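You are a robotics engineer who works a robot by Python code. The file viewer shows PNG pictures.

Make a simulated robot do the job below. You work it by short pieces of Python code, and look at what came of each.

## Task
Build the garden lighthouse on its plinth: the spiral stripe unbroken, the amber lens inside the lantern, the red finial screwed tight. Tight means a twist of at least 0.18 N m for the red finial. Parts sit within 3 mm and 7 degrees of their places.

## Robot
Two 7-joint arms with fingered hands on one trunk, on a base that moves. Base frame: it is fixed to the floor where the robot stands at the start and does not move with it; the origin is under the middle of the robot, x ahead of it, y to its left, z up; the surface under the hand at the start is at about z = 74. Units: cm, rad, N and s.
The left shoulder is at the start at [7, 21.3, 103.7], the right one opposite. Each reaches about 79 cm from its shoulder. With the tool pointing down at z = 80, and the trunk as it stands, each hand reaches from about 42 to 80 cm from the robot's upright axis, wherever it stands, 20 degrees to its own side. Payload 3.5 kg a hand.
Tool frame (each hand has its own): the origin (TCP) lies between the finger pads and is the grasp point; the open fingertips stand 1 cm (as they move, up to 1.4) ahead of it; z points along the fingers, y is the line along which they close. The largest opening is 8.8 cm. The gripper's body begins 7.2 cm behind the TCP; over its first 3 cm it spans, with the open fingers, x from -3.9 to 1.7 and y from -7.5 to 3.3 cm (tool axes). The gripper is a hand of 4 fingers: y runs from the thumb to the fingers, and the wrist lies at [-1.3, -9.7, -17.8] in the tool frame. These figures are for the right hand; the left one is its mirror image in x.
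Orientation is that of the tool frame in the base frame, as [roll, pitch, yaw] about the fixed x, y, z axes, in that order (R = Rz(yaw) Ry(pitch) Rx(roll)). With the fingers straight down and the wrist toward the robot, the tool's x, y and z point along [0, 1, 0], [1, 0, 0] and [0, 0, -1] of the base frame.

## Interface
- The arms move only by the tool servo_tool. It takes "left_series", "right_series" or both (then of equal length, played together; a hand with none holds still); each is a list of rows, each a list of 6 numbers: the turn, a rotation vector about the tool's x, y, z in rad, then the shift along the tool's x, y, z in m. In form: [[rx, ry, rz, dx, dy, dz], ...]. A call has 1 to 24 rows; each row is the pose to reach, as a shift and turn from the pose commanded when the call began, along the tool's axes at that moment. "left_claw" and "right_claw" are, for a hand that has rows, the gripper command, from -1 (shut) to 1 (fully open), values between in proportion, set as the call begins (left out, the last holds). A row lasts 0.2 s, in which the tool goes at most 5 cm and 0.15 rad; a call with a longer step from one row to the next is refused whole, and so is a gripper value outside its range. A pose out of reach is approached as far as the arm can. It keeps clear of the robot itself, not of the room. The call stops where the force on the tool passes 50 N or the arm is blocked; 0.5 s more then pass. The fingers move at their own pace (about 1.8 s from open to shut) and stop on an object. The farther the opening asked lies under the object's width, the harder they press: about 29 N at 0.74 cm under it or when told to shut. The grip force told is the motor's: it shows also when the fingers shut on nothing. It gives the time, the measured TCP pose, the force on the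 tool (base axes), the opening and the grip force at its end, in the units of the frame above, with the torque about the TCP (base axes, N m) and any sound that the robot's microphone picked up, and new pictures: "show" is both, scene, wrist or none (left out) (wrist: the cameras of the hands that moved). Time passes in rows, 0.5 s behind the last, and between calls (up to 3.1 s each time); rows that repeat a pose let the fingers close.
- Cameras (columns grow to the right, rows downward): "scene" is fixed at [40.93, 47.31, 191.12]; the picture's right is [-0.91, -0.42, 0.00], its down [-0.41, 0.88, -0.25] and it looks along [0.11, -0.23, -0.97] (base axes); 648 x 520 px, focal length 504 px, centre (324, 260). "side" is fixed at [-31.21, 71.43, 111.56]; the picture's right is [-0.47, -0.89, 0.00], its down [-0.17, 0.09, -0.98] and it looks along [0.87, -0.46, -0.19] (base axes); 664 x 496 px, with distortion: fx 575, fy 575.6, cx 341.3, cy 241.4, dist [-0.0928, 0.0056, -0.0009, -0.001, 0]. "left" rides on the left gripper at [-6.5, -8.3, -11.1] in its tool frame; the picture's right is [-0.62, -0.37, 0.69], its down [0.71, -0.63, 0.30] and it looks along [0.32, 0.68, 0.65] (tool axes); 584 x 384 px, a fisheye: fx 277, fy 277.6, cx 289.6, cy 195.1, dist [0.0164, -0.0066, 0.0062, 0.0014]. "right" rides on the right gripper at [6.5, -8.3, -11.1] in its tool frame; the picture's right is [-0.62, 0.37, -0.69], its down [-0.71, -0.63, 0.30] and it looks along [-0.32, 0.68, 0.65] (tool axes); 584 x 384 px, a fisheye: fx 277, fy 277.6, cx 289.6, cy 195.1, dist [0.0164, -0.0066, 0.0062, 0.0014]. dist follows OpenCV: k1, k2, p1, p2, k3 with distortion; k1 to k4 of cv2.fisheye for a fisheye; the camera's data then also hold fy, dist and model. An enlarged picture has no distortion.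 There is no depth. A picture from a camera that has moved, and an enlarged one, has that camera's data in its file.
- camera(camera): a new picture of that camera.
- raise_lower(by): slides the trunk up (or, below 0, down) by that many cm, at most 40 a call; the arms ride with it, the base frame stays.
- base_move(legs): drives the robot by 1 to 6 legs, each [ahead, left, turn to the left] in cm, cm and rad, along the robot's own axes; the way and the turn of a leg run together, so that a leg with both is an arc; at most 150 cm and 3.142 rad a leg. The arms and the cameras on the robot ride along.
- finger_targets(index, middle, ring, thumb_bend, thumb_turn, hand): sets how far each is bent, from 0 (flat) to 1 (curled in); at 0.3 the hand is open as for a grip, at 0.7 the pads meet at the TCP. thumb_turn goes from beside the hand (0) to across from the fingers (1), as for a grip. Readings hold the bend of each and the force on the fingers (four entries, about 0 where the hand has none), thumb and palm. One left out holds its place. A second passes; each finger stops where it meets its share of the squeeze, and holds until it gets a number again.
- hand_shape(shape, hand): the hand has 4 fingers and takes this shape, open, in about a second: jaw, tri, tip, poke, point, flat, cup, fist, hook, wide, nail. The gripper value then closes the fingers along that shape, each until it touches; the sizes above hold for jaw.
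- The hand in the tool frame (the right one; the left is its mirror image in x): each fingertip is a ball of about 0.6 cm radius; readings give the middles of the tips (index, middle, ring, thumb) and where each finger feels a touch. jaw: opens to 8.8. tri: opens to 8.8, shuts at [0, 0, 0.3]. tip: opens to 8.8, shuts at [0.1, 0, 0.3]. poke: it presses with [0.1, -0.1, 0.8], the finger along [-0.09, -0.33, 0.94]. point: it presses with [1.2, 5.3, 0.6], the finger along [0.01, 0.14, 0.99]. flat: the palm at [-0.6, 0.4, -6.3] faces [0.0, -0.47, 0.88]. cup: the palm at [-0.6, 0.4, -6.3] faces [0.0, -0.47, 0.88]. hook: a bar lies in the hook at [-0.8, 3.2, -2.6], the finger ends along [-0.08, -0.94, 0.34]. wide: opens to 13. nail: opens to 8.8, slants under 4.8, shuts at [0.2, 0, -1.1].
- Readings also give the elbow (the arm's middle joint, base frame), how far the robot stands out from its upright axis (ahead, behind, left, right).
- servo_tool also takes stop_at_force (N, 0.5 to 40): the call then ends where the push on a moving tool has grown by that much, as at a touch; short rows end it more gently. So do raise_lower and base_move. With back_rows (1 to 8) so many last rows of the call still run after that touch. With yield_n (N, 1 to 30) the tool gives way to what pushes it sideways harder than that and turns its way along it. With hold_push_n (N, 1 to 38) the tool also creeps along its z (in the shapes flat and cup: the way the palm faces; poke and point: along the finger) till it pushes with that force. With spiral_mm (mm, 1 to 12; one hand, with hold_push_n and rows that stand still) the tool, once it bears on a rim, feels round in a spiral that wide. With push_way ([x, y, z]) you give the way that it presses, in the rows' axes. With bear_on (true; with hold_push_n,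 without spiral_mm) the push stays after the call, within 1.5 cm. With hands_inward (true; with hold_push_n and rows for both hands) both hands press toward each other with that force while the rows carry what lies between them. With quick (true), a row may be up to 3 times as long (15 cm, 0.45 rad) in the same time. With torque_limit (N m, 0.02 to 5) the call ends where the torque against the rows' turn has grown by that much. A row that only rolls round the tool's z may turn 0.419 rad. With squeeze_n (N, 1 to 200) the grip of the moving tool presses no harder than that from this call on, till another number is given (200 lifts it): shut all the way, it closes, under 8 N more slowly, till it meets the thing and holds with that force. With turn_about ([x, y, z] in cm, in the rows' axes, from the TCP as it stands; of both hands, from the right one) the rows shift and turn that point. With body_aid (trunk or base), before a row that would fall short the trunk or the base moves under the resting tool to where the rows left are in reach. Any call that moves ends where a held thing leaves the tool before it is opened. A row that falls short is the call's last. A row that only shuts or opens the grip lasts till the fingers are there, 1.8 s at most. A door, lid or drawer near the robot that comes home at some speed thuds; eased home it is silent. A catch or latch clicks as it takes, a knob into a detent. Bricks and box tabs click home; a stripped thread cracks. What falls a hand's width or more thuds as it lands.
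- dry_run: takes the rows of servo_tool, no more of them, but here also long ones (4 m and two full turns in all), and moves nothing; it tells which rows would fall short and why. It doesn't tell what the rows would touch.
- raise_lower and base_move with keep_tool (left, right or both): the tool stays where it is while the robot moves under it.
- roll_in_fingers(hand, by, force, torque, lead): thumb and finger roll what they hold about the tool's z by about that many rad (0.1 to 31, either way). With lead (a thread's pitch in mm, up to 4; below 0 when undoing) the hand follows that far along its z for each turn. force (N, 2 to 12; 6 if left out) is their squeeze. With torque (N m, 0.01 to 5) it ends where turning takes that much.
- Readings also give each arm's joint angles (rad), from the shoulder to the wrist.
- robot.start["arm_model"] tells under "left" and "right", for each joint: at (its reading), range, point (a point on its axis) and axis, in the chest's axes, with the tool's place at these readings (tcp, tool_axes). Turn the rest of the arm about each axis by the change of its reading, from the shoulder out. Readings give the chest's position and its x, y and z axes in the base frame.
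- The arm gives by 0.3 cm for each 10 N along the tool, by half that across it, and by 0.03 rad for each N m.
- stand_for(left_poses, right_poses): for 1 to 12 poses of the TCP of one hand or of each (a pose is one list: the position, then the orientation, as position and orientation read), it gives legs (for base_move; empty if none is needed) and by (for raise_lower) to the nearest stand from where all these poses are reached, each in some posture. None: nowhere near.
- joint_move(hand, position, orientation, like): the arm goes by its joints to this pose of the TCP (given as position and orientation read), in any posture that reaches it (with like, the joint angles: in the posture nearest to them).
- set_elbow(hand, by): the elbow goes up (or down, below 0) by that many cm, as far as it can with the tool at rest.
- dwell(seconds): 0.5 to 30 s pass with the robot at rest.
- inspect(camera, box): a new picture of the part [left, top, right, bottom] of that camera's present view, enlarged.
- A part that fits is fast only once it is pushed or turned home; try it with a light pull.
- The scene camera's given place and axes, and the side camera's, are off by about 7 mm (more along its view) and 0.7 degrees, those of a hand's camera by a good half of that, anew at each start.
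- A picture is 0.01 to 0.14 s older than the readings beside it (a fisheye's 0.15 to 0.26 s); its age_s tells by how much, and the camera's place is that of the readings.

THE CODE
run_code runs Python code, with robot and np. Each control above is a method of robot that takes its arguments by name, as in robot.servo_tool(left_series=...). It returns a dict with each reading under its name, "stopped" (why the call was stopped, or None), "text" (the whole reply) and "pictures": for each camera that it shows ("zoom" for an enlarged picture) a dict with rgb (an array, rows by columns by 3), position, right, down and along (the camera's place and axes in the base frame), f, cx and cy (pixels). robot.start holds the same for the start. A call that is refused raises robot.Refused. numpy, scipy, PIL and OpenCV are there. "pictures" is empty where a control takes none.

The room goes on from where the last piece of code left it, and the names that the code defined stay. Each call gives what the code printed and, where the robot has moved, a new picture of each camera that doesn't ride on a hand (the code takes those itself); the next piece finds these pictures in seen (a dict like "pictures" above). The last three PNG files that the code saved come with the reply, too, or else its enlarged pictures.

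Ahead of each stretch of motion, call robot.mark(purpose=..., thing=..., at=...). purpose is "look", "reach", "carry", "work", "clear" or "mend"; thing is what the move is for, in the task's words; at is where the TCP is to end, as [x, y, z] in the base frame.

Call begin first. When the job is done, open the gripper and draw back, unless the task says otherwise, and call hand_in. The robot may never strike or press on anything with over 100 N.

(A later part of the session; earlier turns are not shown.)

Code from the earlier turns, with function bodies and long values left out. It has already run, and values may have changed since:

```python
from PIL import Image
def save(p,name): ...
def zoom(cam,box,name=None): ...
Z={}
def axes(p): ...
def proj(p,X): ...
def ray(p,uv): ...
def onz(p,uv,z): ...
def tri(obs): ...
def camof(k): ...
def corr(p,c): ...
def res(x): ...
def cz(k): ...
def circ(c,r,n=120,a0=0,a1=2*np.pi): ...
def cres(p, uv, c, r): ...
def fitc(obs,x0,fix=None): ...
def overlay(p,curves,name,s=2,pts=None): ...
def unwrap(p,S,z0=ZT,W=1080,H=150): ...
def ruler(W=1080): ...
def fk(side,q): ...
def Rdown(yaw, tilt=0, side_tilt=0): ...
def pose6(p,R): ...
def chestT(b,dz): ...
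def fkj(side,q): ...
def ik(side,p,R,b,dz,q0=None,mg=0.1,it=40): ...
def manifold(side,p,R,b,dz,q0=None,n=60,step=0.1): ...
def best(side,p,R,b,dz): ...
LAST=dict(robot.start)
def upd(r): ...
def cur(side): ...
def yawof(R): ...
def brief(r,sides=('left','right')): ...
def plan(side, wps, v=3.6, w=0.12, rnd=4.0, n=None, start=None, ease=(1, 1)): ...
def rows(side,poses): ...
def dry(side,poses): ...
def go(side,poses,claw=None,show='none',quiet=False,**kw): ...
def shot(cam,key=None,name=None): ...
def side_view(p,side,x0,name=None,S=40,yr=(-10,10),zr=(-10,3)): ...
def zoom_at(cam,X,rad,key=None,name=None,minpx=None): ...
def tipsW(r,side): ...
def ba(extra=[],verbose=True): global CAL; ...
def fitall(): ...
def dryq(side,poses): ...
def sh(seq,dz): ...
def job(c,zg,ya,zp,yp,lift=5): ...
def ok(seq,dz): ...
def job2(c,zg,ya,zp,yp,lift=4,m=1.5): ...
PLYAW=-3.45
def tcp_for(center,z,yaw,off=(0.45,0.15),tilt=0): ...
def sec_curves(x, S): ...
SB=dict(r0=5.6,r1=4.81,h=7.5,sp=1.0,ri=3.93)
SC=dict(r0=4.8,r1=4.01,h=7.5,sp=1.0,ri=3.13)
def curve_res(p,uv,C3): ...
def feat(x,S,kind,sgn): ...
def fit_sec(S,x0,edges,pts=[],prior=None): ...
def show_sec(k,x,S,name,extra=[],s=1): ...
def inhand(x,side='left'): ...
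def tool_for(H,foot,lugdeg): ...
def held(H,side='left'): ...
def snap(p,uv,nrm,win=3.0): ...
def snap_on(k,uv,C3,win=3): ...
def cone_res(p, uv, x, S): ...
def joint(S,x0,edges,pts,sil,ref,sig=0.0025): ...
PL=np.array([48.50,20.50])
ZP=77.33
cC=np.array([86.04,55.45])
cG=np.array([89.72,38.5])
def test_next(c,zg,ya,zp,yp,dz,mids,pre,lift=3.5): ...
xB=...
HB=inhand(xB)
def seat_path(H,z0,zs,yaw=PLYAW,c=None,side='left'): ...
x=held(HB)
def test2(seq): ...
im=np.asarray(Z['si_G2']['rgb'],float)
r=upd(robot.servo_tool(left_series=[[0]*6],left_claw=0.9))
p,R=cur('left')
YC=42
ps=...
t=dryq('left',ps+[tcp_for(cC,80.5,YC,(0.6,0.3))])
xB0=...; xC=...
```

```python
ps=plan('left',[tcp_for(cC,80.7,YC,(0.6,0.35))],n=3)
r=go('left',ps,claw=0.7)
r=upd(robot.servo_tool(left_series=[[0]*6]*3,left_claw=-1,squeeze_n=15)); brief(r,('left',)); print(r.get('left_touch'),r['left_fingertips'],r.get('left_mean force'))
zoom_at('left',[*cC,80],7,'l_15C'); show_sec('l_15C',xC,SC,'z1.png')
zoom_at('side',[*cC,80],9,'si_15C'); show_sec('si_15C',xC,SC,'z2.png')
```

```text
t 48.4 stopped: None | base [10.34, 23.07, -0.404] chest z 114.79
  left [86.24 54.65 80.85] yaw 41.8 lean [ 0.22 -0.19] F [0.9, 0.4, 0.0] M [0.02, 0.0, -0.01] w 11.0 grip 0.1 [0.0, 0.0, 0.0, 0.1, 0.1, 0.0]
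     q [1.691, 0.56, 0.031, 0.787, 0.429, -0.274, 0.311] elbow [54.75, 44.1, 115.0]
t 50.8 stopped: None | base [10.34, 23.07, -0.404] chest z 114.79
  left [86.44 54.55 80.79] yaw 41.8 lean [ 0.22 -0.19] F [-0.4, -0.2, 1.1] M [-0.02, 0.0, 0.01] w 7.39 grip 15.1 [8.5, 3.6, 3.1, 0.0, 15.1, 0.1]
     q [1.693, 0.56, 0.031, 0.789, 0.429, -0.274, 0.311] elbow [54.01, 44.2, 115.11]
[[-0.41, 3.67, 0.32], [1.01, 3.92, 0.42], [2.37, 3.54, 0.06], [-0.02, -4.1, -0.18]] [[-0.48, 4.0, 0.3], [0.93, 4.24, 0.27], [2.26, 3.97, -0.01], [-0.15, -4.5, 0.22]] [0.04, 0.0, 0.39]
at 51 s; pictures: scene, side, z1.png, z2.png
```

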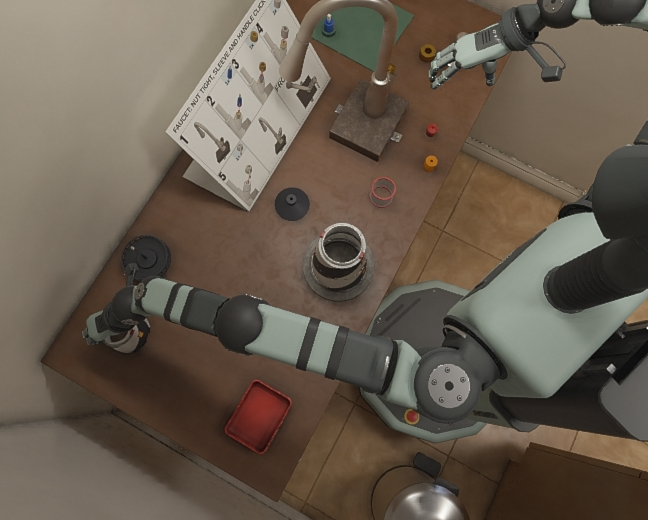

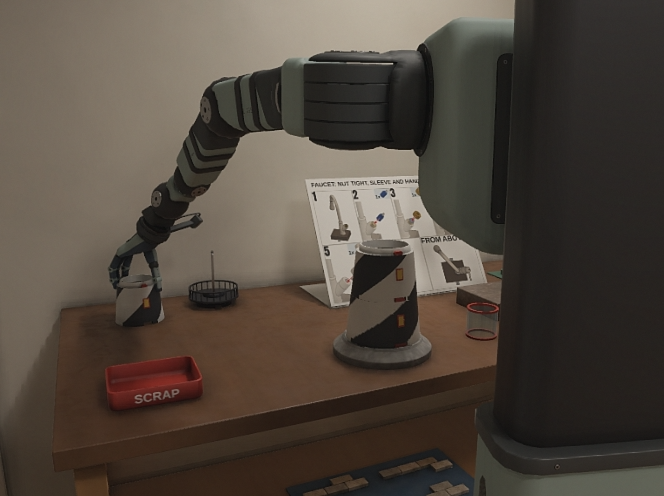

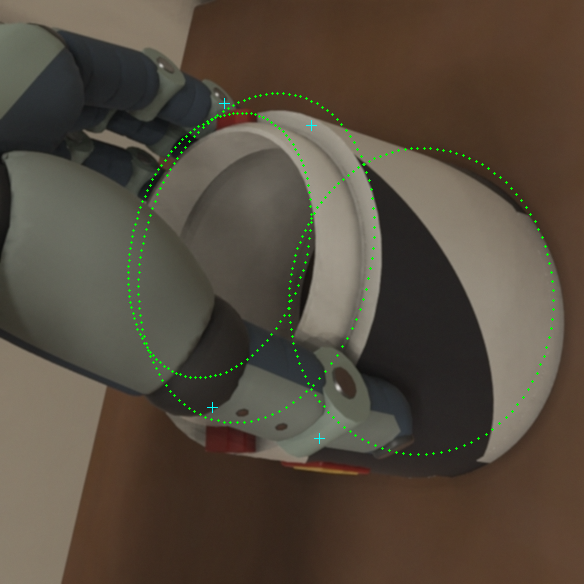

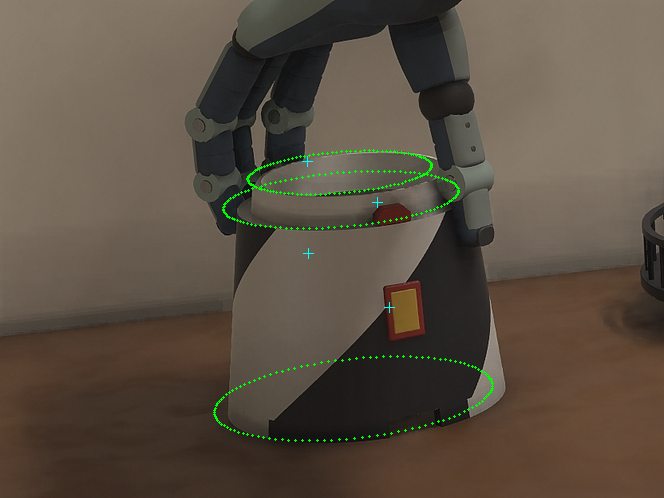

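```python
P,R=cur('left'); c=P+R@np.array([0.6,-0.2,0]); xC=np.array([c[0],c[1],74.25,0,0,np.radians(10.8)]); HC=inhand(xC); print(xC)
T=tool_for(HC,[*PL,94.4],PLYAW); print(T[0],yawof(T[1]))
ps=plan('left',[(P+[-0.3,-0.2,4],R),tool_for(HC,[70,41,93],4),tool_for(HC,[59,27,95.6],-1),T],v=3.6,rnd=5)
t=dryq('left',ps+[tool_for(HC,[*PL,92],PLYAW),tool_for(HC,[*(PL+[-1,1]),92],PLYAW-4),(T[0]+[0,0,3],T[1])]); print(len(ps),t)
if t.startswith('every'):
    robot.mark(purpose='carry',thing='top tower section',at=[48.9,20.1,98.9])
    r=go('left',ps); print(r.get('left_touch'))
    x=held(HC); print(x[:3],np.degrees(x[3:]))
    zoom_at('side',[*PL,95.5],8,'si_16','z1.png'); zoom_at('right',[*PL,95.5],8,'r_16','z2.png'); zoom_at('left',[*PL,96.5],8,'l_16','z3.png');
```

```text
[85.89 54.86 74.25  0.    0.    0.19]
[ 48.96  20.06 100.94] 27.587758441661922
19 every row is in reach
t 55.7 stopped: None | base [10.34, 23.07, -0.404] chest z 114.8
  left [ 49.1   19.79 101.01] yaw 27.8 lean [ 0.1  -0.27] F [-0.2, 0.9, -1.4] M [0.02, -0.02, -0.03] w 7.28 grip 15.0 [8.1, 3.6, 3.1, 0.0, 14.6, 0.0]
     q [2.74, -0.061, 0.909, 2.344, 1.026, -0.401, 1.309] elbow [35.28, 31.03, 141.16]
[[-0.51, 3.6, 0.39], [0.94, 3.95, 0.43], [2.24, 3.6, -0.04], [-0.01, -4.14, 0.01]]
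[48.64 20.22 94.47] [-0.03  0.06 -3.24]
at 56 s; pictures: scene, side, z1.png, z2.png, z3.png
```

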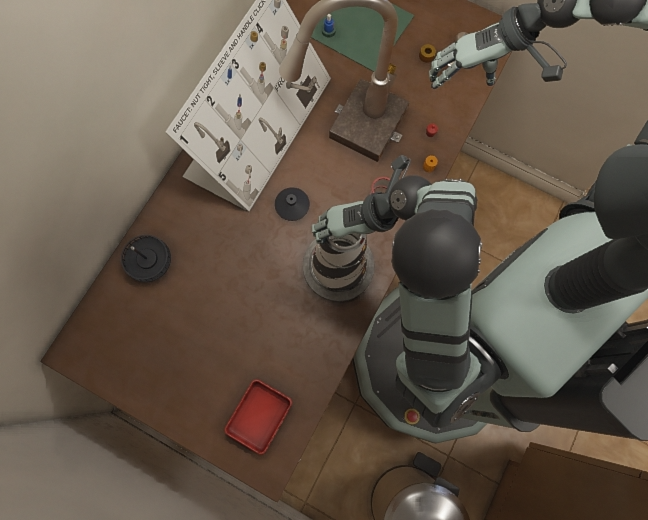

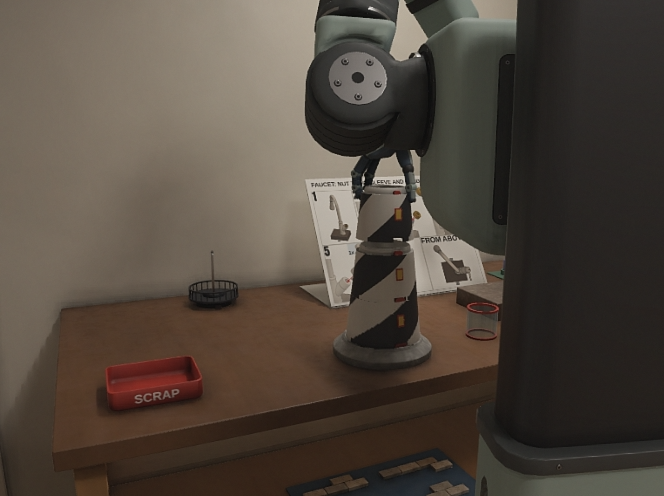

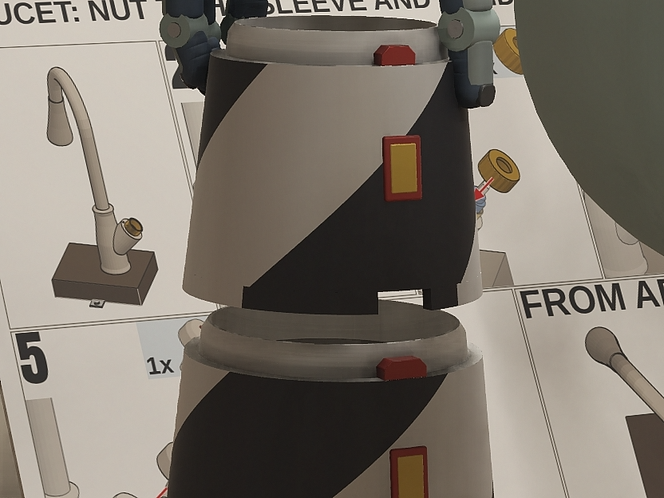

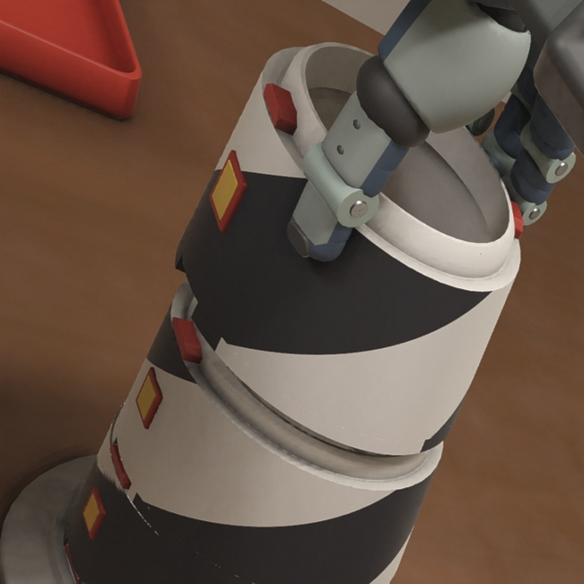

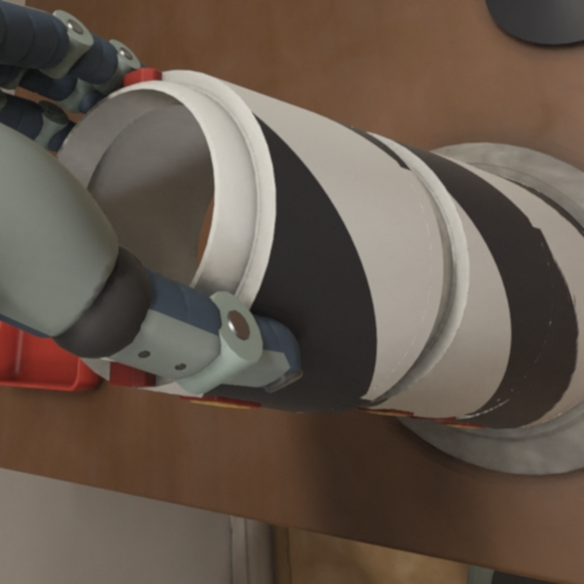

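```python
_,CB=sec_curves(xB0,SB)
E=[('si_16','in',[(330,15),(330,31),(260,28),(400,17),(400,30)]),('si_16','sh',[(330,65),(250,62),(430,63),(211,55)]),('si_16','b',[(320,315),(210,302),(260,310),(370,315),(445,308),(470,302)]),
 ('r_16','in',[(305,70),(335,43),(480,244),(510,215),(430,223)]),('r_16','sh',[(262,75),(480,291),(420,268),(515,272)]),('r_16','b',[(405,454),(330,435),(260,388),(220,350),(178,268)]),
 ('l_16','in',[(150,90),(214,190),(195,120),(203,260),(90,116)]),('l_16','sh',[(185,70),(275,200),(260,285),(250,112)]),('l_16','b',[(443,255),(430,330),(380,395),(412,172)])]
x0=held(HC); _,C=sec_curves(x0,SC); E2=[(k,n,snap_on(k,uv,C[n],2.5)) for k,n,uv in E]
sil=[('si_16',snap(Z['si_16'],np.array([(204,110.),(192,210),(185,270),(470,130),(476,230),(480,280)]),np.tile([1.,0],(6,1)),3)[0]),('r_16',snap(Z['r_16'],np.array([(238,125.),(198,212),(500,315),(470,380)]),np.tile([.91,.41],(4,1)),4)[0])]
ref=[(k,CB['sh'],snap_on(k,uv,CB['sh'],3)) for k,uv in [('si_16',[(185,349),(330,380),(481,360),(230,371),(460,372),(280,378)]),('r_16',[(390,490),(300,461),(230,405),(435,470)]),('l_16',[(467,260),(450,335),(400,395),(425,172)])]]+[('si_16',CB['in'],[(330,344),(260,340),(420,341)])]
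xC,s=joint(SC,x0,E2,[('si_16','lug',-1,(394,44)),('si_16','win',-1,(404,168)),('r_16','lug',-1,(282,102)),('r_16','win',-1,(227,189))],sil,ref)
print(np.round(s.fun,1))
show_sec('si_16',xC,SC,'z1.png',extra=[CB['sh'][::3]]);show_sec('r_16',xC,SC,'z2.png',extra=[CB['sh'][::3]])
```

```text
foot [48.3  20.55 94.37] tilt [0.82 0.69] lug -3.6 rms 2.1 nudge [-0.06 -0.18 -0.06 -0.08  0.05  0.04]
[-0.7 -0.1 -0.1 -0.7  0.4 -0.2 -0.6  0.7 -0.5  0.  -0.1 -0.2  0.3  0.9  1.1 -0.7 -2.3 -0.8 -2.2 -0.8 -2.5 -0.9  0.3  0.8 -1.2 -0.8  5.7  3.2 -0.2  0.  -0.1
 -0.5  0.1  0.4 -0.1 -0.4 -0.1 -0.2 -0.5 -0.4  0.2  0.6  1.1 -0.3 -0.2 -0.6  1.1 -3.2  0.6 -0.   0.1 -0.3 -0.3 -1.2 -3.3  0.1 -0.3 -0.3 -0.5 -0.4  3.8  0.1
 -2.5  0.5 -1.1  0.2 -6.1  1.8  9.8 -0.4 -2.1  5.6  0.3  7.6 -0.3 -1.6 -3.2 -0.4 -1.3 -0.4 -0.5  0.3  0.3]
at 56 s; pictures: z1.png, z2.png
```

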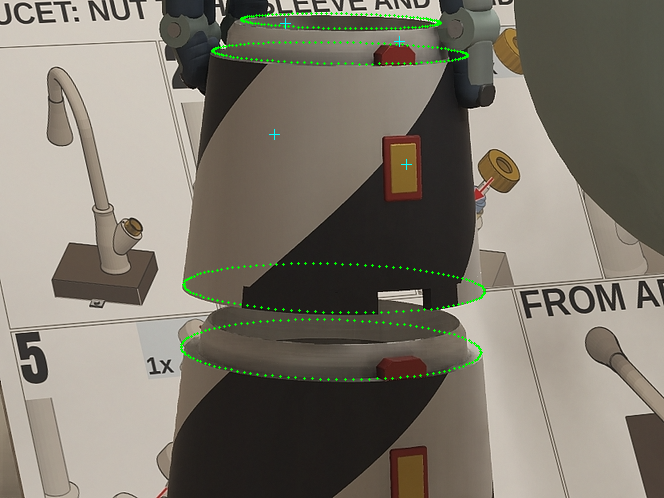

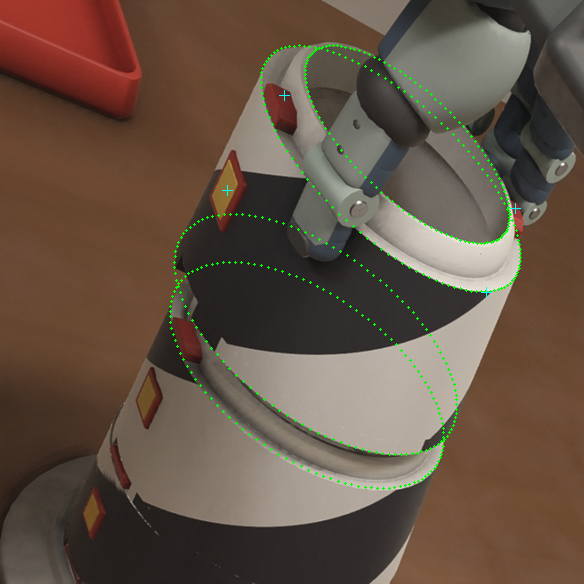

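```python
xC[1]+=0.04
HC=inhand(xC)
ps=seat_path(HC,93.8,[93.5,93.2,92.9,92.6,92.35,92.1,91.85])
r=go('left',ps,stop_at_force=7); print(r.get('left_touch'))
x=held(HC); print(x[:3],np.degrees(x[3:]))
zoom_at('side',[*PL,94],9,'si_17','z1.png'); zoom_at('right',[*PL,94],9,'r_17','z2.png');
# notch of the gallery's skirt
def az_on(k,uv,c,r):
    p=cz(k); out=[]
    for d in ray(p,uv):
        o=p['position'][:2]-c; a=d[:2]@d[:2]; b=2*o@d[:2]; t=(-b-np.sqrt(b*b-4*a*(o@o-r*r)))/(2*a); X=p['position']+t*d
        out.append((round(np.degrees(np.arctan2(X[1]-c[1],X[0]-c[0]))%360,1),round(X[2],2)))
    return out
print(az_on('si_G2',[(351,345),(405,338),(351,328),(405,320),(280,349),(280,317)],cG,4.01))
overlay(cz('si_G2'),[circ([*cG,74.25],4.01),circ([*cG,78.1],5.4)],'z3.png',s=1)
im=np.asarray(Image.open('z3.png'),float); Image.fromarray((255*np.clip(im/70,0,1)**0.8).astype('uint8')[230:400,130:550]).resize((1260,510)).save('z3.png')
```

```text
t 58.2 stopped: stopped in row 9 (left hand): the force on the tool changed by as much as was asked; the commanded pose now lies on the row's line, as far along as the tool got | base [10.34, 23.07, -0.404] chest z 114.79
  left [49.18 19.93 98.88] yaw 27.8 lean [ 1.02 -0.89] F [0.0, -1.0, 0.5] M [-0.02, -0.01, 0.01] w 7.27 grip 14.8 [7.8, 3.7, 2.9, 0.0, 14.1, 0.0]
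     q [2.688, -0.094, 0.89, 2.37, 1.012, -0.321, 1.382] elbow [36.13, 29.59, 140.2]
[[-0.44, 3.55, 0.35], [1.07, 3.82, 0.35], [2.21, 3.56, 0.17], [0.06, -4.25, 0.04]]
[48.49 20.65 92.22] [ 0.21 -0.23 -3.6 ]
[(np.float64(168.8), np.float64(74.36)), (np.float64(190.4), np.float64(74.35)), (np.float64(169.0), np.float64(74.84)), (np.float64(190.7), np.float64(74.86)), (np.float64(141.0), np.float64(74.27)), (np.float64(141.6), np.float64(75.18))]
at 58 s; pictures: scene, side, z1.png, z2.png, z3.png
```

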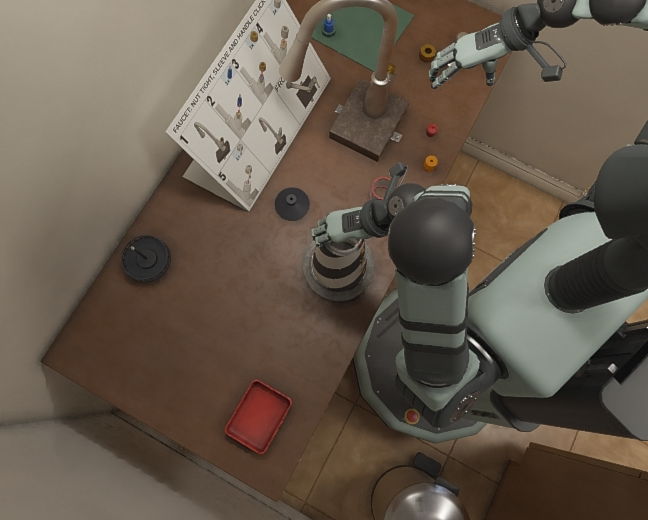

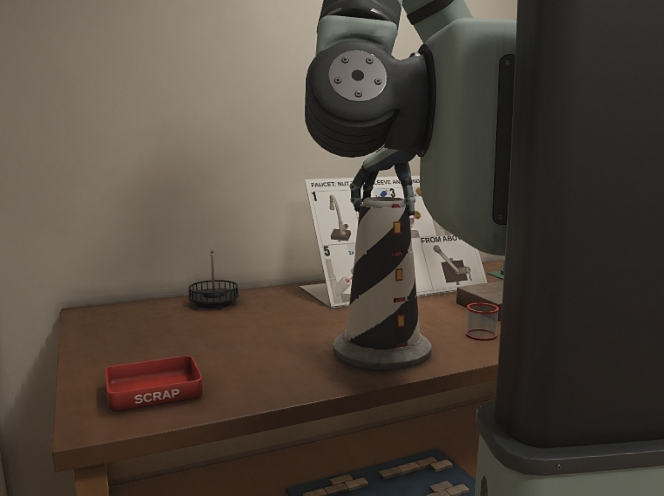

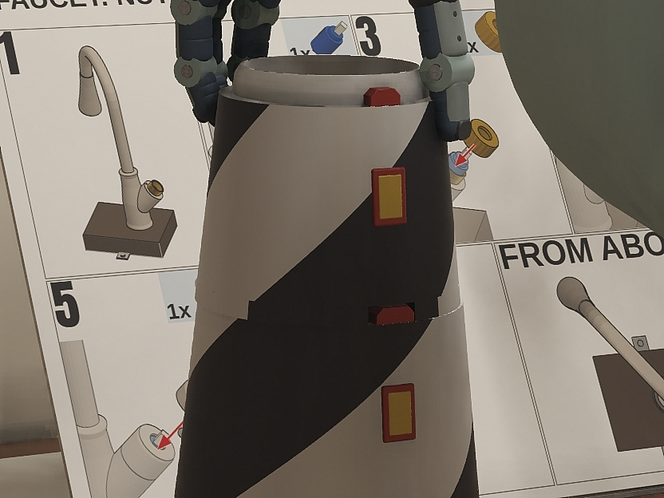

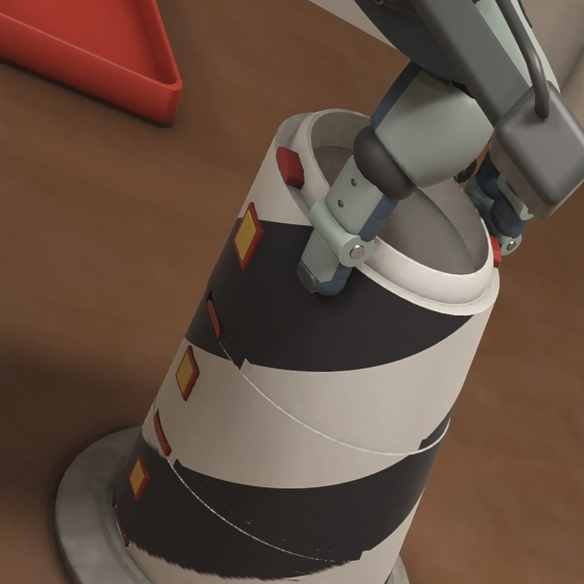

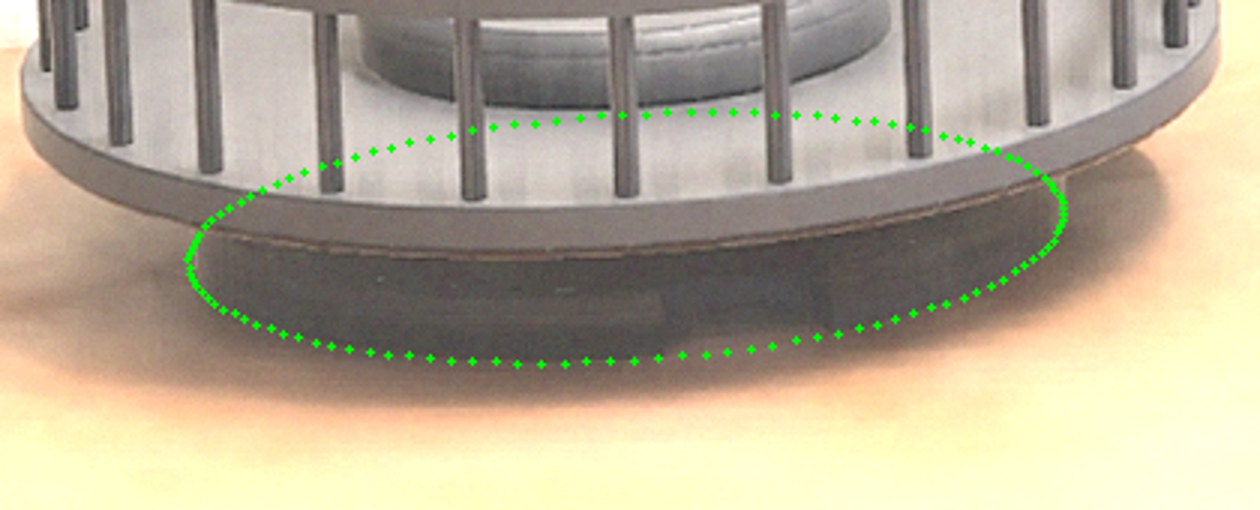

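```python
p,R=cur('left')
for ya in (10,20,28,35):
    yp=ya-3.1
    for mid in ([(70,31,103),(58,23,111.5)],):
        seq=[(p+[0,0,4.5],R),tcp_for([61,25],103,25),tcp_for(cG,89,ya,(0,0)),tcp_for(cG,83,ya,(0,0)),tcp_for(cG+[-1,0],88,ya,(0,0))]+[tcp_for(m[:2],m[2],ya) for m in mid]+[tcp_for(PL,111.5,yp,(0,0)),tcp_for(PL,108.3,yp,(0,0)),tcp_for(PL+[-1,.7],108.5,yp-4,(0,0)),tcp_for(PL,114,yp,(0,0)),tcp_for([60,32],114,yp,(0,0))]
        print(ya,mid,test2(seq))
```

```text
10 [(70, 31, 103), (58, 23, 111.5)] OK
20 [(70, 31, 103), (58, 23, 111.5)] OK
28 [(70, 31, 103), (58, 23, 111.5)] OK
35 [(70, 31, 103), (58, 23, 111.5)] OK
at 58 s; pictures: scene, side
```

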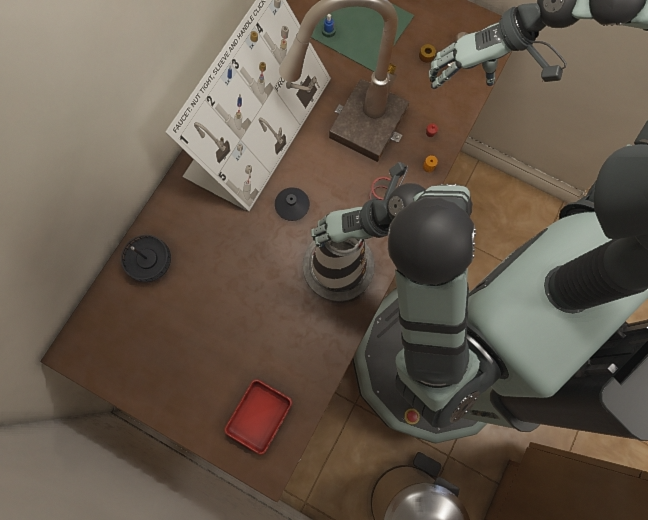

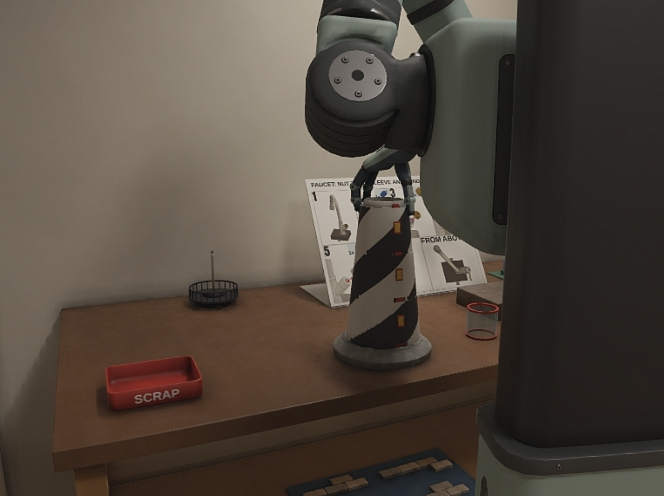

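```python
robot.mark(purpose='clear',thing='top tower section',at=[49.2,19.9,103.5])
r=upd(robot.servo_tool(left_series=[[0]*6],left_claw=0.65)); brief(r,('left',)); print(r['left_fingertips'])
p,R=cur('left'); YG=24
ps=plan('left',[(p+[0,0,5.2],R),tcp_for([61,25],103.5,26,(0,0)),tcp_for(cG+[-1.2,-0.5],89.0,YG,(0,0))],rnd=3.0,v=3.8)
print(len(ps),np.array([q for q,_ in ps])[:6]); t=dryq('left',ps+[tcp_for(cG,83,YG,(0,0))]); print(t)
if t.startswith('every') and r['left_gripper_width']>10:
    robot.mark(purpose='reach',thing='gallery',at=[89.8,38.3,83.4])
    go('left',ps)
    r=upd(robot.hand_shape(shape='tri',hand='left')); brief(r,('left',)); print(r['left_fingertips'])
    zoom_at('left',[*cG,81],8,'l_18G')
    overlay(cz('l_18G'),[circ([*cG,78.12],5.36)],'z1.png',s=1,pts=[[*cG,86.1],[*cG,77.08]])
    xC0=np.array([*PL,ZP+15,0,0,np.radians(PLYAW)])
    zoom_at('side',[*PL,95.5],8,'si_18'); show_sec('si_18',xC0,SC,'z2.png')
    zoom_at('scene',[*PL,100],6,'sc_18'); show_sec('sc_18',xC0,SC,'z3.png')
```

```text
t 59.8 stopped: None | base [10.34, 23.07, -0.404] chest z 114.8
  left [49.27 19.92 98.79] yaw 27.8 lean [ 1.02 -0.89] F [1.1, -0.2, 0.3] M [0.0, -0.01, -0.01] w 10.68 grip 0.2 [0.1, 0.0, 0.1, 0.0, 0.0, 0.0]
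     q [2.686, -0.096, 0.89, 2.368, 1.012, -0.319, 1.382] elbow [36.18, 29.48, 140.01]
[[-0.43, 5.96, -0.28], [0.94, 5.92, -0.2], [2.27, 5.88, -0.54], [0.01, -6.02, -0.42]]
16 [[ 49.27  19.92  99.92]
 [ 49.53  20.03 102.56]
 [ 51.59  20.92 103.87]
 [ 54.91  22.36 103.75]
 [ 58.25  23.81 103.61]
 [ 61.48  25.24 103.04]]
every row is in reach
t 63.6 stopped: None | base [10.34, 23.07, -0.404] chest z 114.68
  left [88.3  38.14 88.95] yaw 24.0 lean [-0.16 -0.14] F [0.4, 1.1, -0.4] M [0.0, 0.01, 0.01] w 10.66 grip 0.1 [0.0, 0.1, 0.0, 0.0, 0.0, 0.1]
     q [1.902, 0.37, 0.187, 0.923, 0.571, -0.269, 0.086] elbow [53.79, 38.55, 121.25]
t 64.5 stopped: None | base [10.34, 23.07, -0.404] chest z 114.68
  left [88.3  38.14 88.98] yaw 24.0 lean [-0.12 -0.24] F [-0.2, 0.0, -0.4] M [-0.02, -0.02, 0.01] w 8.33 grip 0.1 [0.0, 0.0, 0.0, 0.0, 0.1, 0.0]
     q [1.902, 0.37, 0.187, 0.923, 0.572, -0.269, 0.086] elbow [53.79, 38.55, 121.25]
[[-0.67, 4.9, 0.26], [0.73, 4.95, 0.31], [2.16, -0.61, -4.32], [-0.01, -5.01, 0.1]]
at 64 s; pictures: scene, side, z1.png, z2.png, z3.png
```

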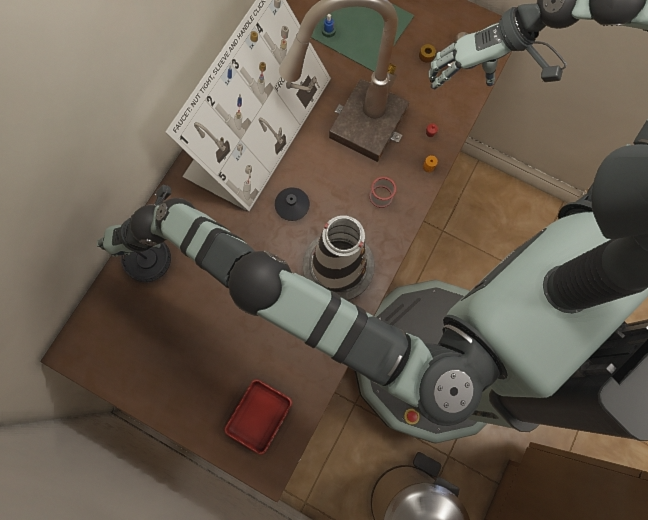

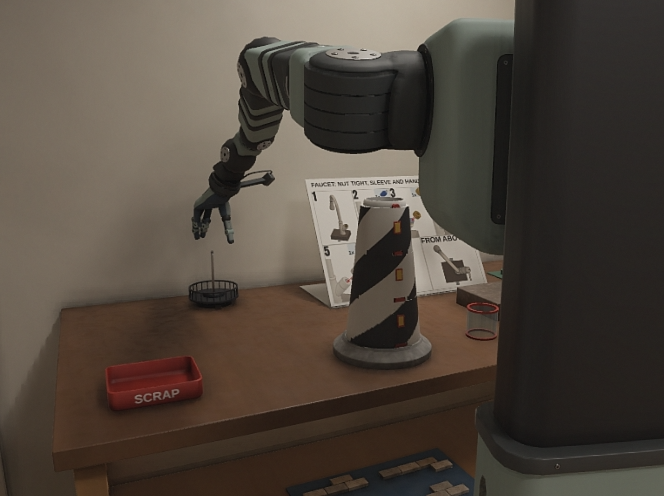

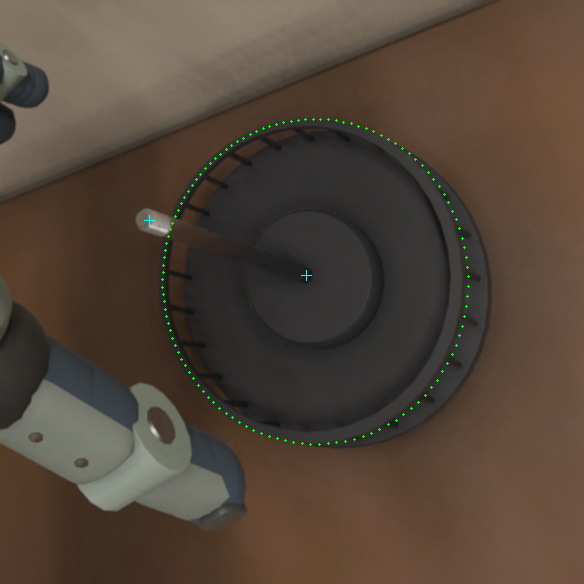

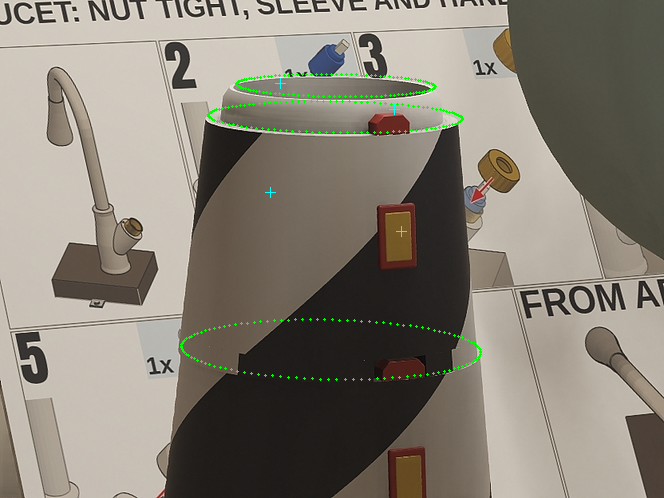

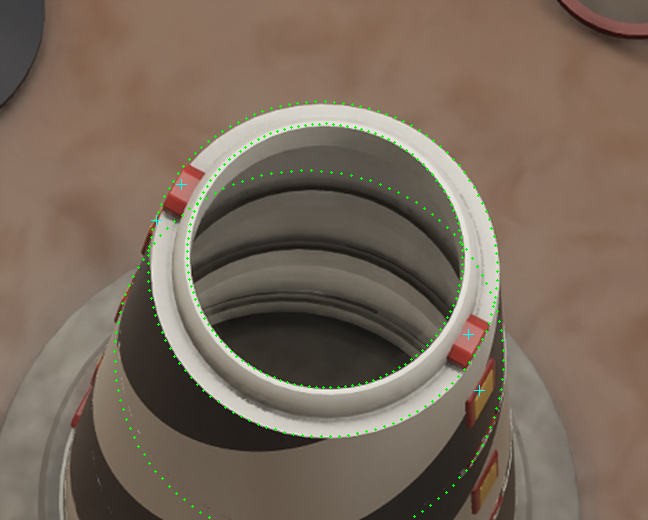

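```python
ps=plan('left',[tcp_for(cG,87.2,YG,(0,0)),tcp_for(cG,83.5,YG,(0,0))],v=1.8,rnd=1.5)
r=go('left',ps,claw=-0.3); print(r['left_fingertips'])
P,R=cur('left'); print('rod in tool',R.T@(np.r_[cG,83.3]-P))
zoom_at('left',[*cG,83],5,'l_19G'); overlay(cz('l_19G'),[np.array([[*cG,z] for z in np.arange(77,86.2,.25)])],'z1.png',s=1,pts=tipsW(LAST,'left'))
zoom_at('side',[*cG,83],6,'si_19G'); overlay(cz('si_19G'),[np.array([[*cG,z] for z in np.arange(77,86.2,.25)])],'z2.png',s=1,pts=tipsW(LAST,'left'))
zoom_at('right',[*cG,83],6,'r_19G'); overlay(cz('r_19G'),[np.array([[*cG,z] for z in np.arange(77,86.2,.25)])],'z3.png',s=1,pts=tipsW(LAST,'left'))
```

```text
t 66.7 stopped: None | base [10.34, 23.07, -0.404] chest z 114.68
  left [89.91 38.62 83.38] yaw 24.0 lean [0.07 0.22] F [1.2, 0.0, 0.5] M [-0.02, -0.01, 0.01] w 3.21 grip 0.0 [0.1, 0.1, 0.1, 0.0, 0.1, 0.1]
     q [1.669, 0.339, 0.18, 0.66, 0.497, -0.326, 0.11] elbow [54.4, 37.3, 114.57]
[[-0.67, 2.17, 0.31], [0.83, 2.13, 0.26], [1.98, -0.68, -4.66], [-0.05, -2.21, 0.2]]
rod in tool [-0.03 -0.22  0.08]
at 67 s; pictures: scene, side, z1.png, z2.png, z3.png
```

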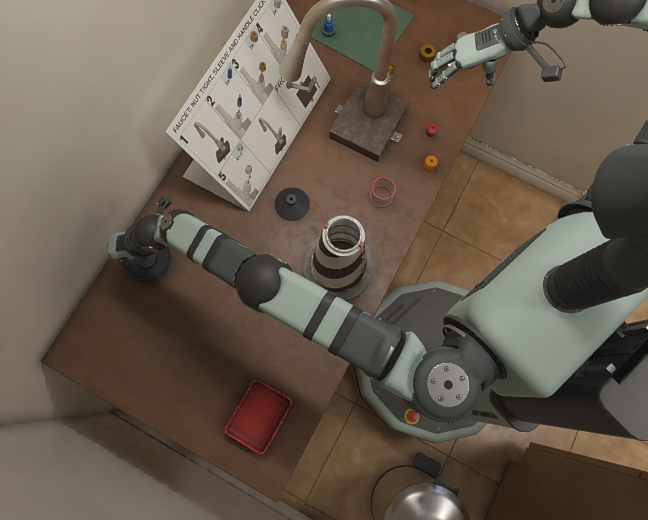

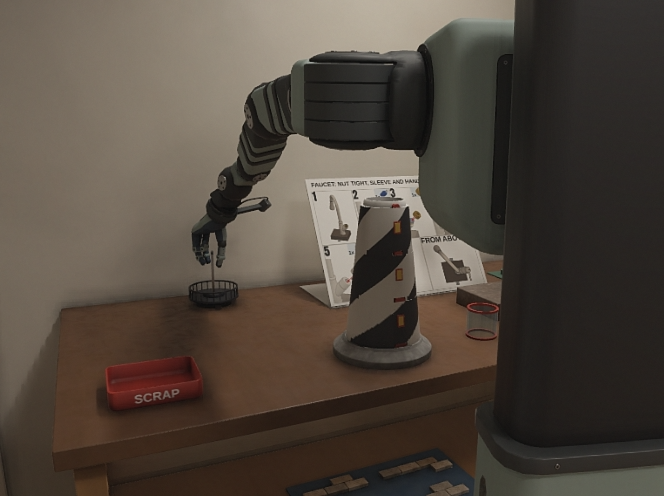

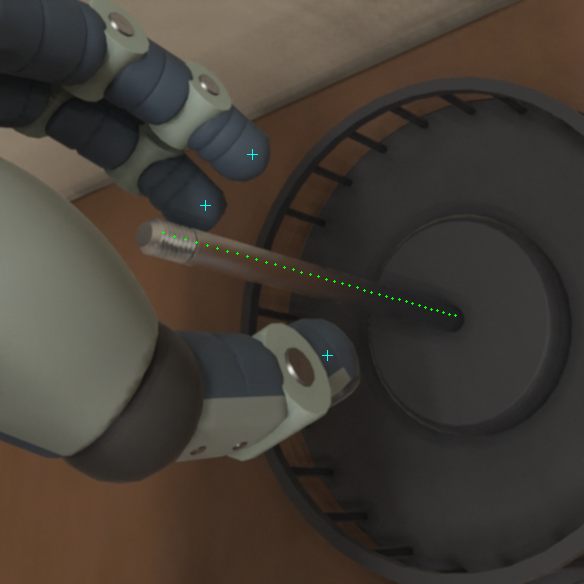

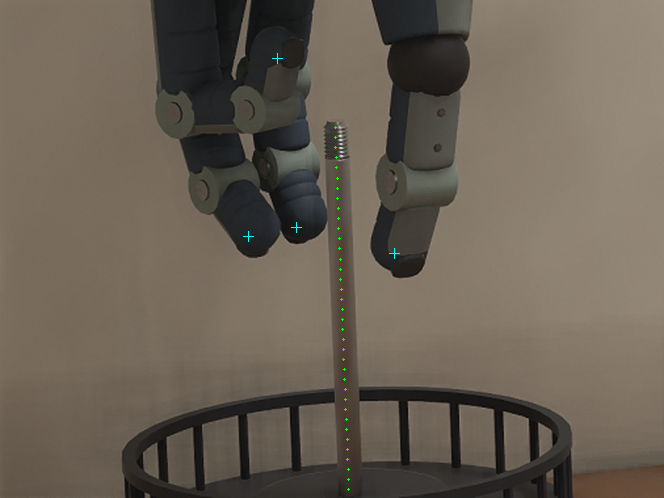

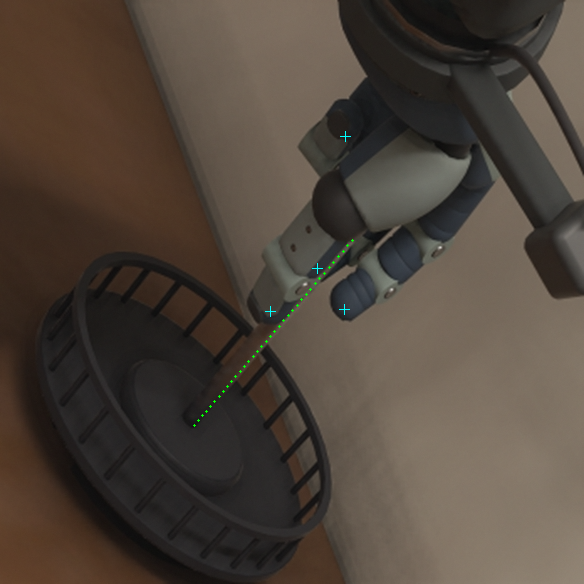

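```python
r=upd(robot.servo_tool(left_series=[[0]*6]*3,left_claw=-1,squeeze_n=12)); brief(r,('left',)); print(r.get('left_touch'),r['left_fingertips'],r.get('left_mean force'))
zoom_at('left',[*cG,82],7,'l_20G','z1.png'); zoom_at('side',[*cG,80],8,'si_20G','z2.png')
```

```text
t 69.4 stopped: None | base [10.34, 23.07, -0.404] chest z 114.68
  left [89.77 38.45 83.35] yaw 24.0 lean [0.07 0.22] F [-0.3, 0.0, 0.1] M [0.01, 0.0, 0.0] w 0.0 grip 12.0 [0.6, 0.5, 0.1, 0.1, 0.1, 0.1]
     q [1.672, 0.34, 0.182, 0.667, 0.499, -0.323, 0.112] elbow [54.61, 37.13, 114.96]
[[-0.26, 0.9, -1.04], [0.23, 0.99, -0.62], None, None] [[-0.69, -0.04, 0.19], [0.9, -0.23, 0.02], [2.16, -0.6, -5.23], [-0.1, 0.17, -0.19]] [0.06, -0.08, -0.08]
at 69 s; pictures: scene, side, z1.png, z2.png
```

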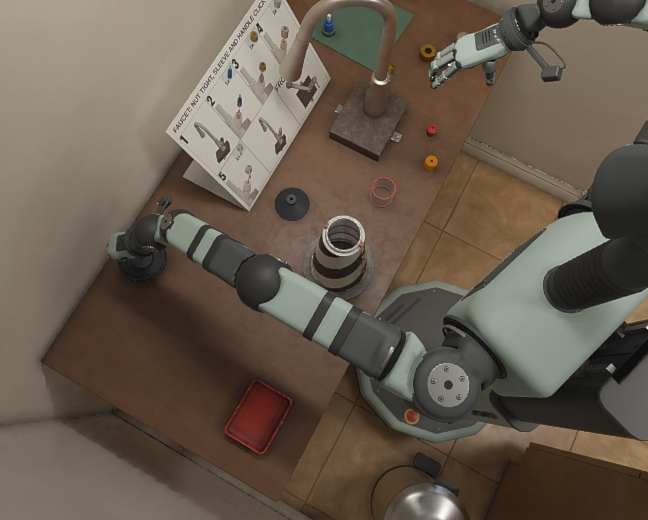

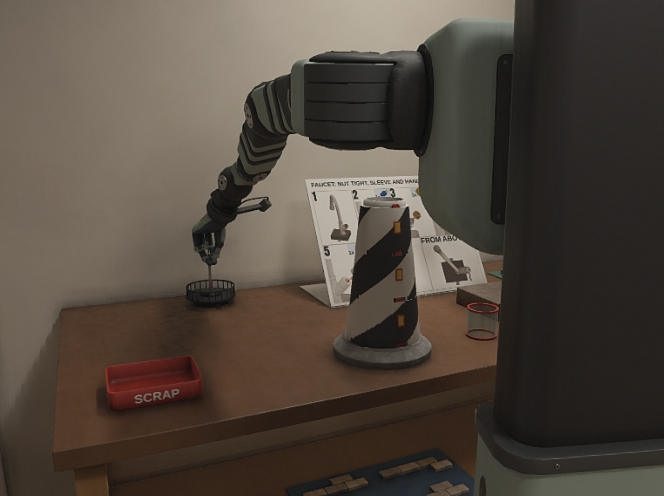

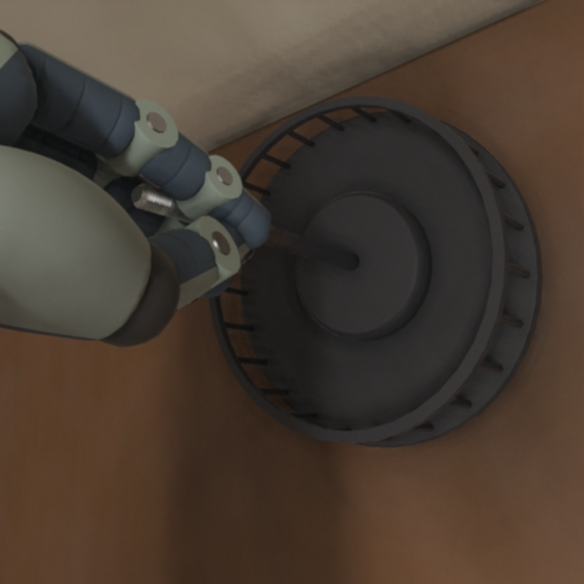

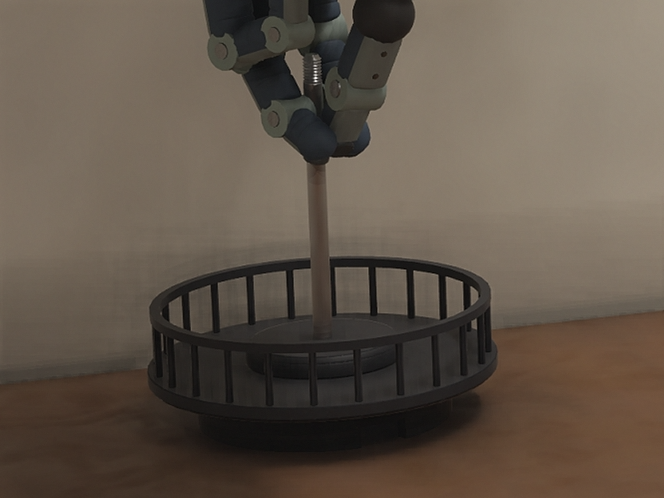

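```python
robot.mark(purpose='mend',thing='gallery',at=[90.6,38.9,84.4])
p,R=cur('left')
r=go('left',[(p,R)]*4+[(p+[0,0,0.5],R),(p+[0,0,1.4],R),(p+[0,0,2.0],R)],claw=0.4); print(r['left_fingertips'])
r=upd(robot.hand_shape(shape='tip',hand='left')); brief(r,('left',)); print(r['left_fingertips'])
zoom_at('left',[*cG,81],8,'l_21G','z1.png'); zoom_at('side',[*cG,80],8,'si_21G','z2.png'); zoom_at('right',[*cG,80],8,'r_21G','z3.png');
```

```text
t 72.1 stopped: None | base [10.34, 23.07, -0.404] chest z 114.68
  left [89.87 38.62 85.43] yaw 24.0 lean [0.22 0.16] F [0.0, -0.6, -0.5] M [0.01, 0.03, 0.05] w 6.2 grip 0.1 [0.1, 0.0, 0.0, 0.0, 0.0, 0.0]
     q [1.731, 0.346, 0.176, 0.71, 0.517, -0.328, 0.098] elbow [54.44, 37.58, 116.37]
[[-0.71, 3.71, 0.34], [0.71, 3.7, 0.27], [2.07, -0.66, -4.68], [0.02, -3.73, 0.28]]
t 73.0 stopped: None | base [10.34, 23.07, -0.404] chest z 114.68
  left [89.88 38.58 85.41] yaw 24.0 lean [0.09 0.17] F [1.0, 0.1, 0.6] M [0.0, 0.02, -0.04] w 8.28 grip 0.0 [0.1, 0.0, 0.0, 0.1, 0.0, 0.0]
     q [1.73, 0.344, 0.176, 0.709, 0.517, -0.33, 0.098] elbow [54.44, 37.58, 116.37]
[[-0.03, 5.03, 0.17], [0.79, -0.29, -3.74], [2.07, -0.66, -4.68], [0.0, -5.03, 0.13]]
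at 73 s; pictures: scene, side, z1.png, z2.png, z3.png
```

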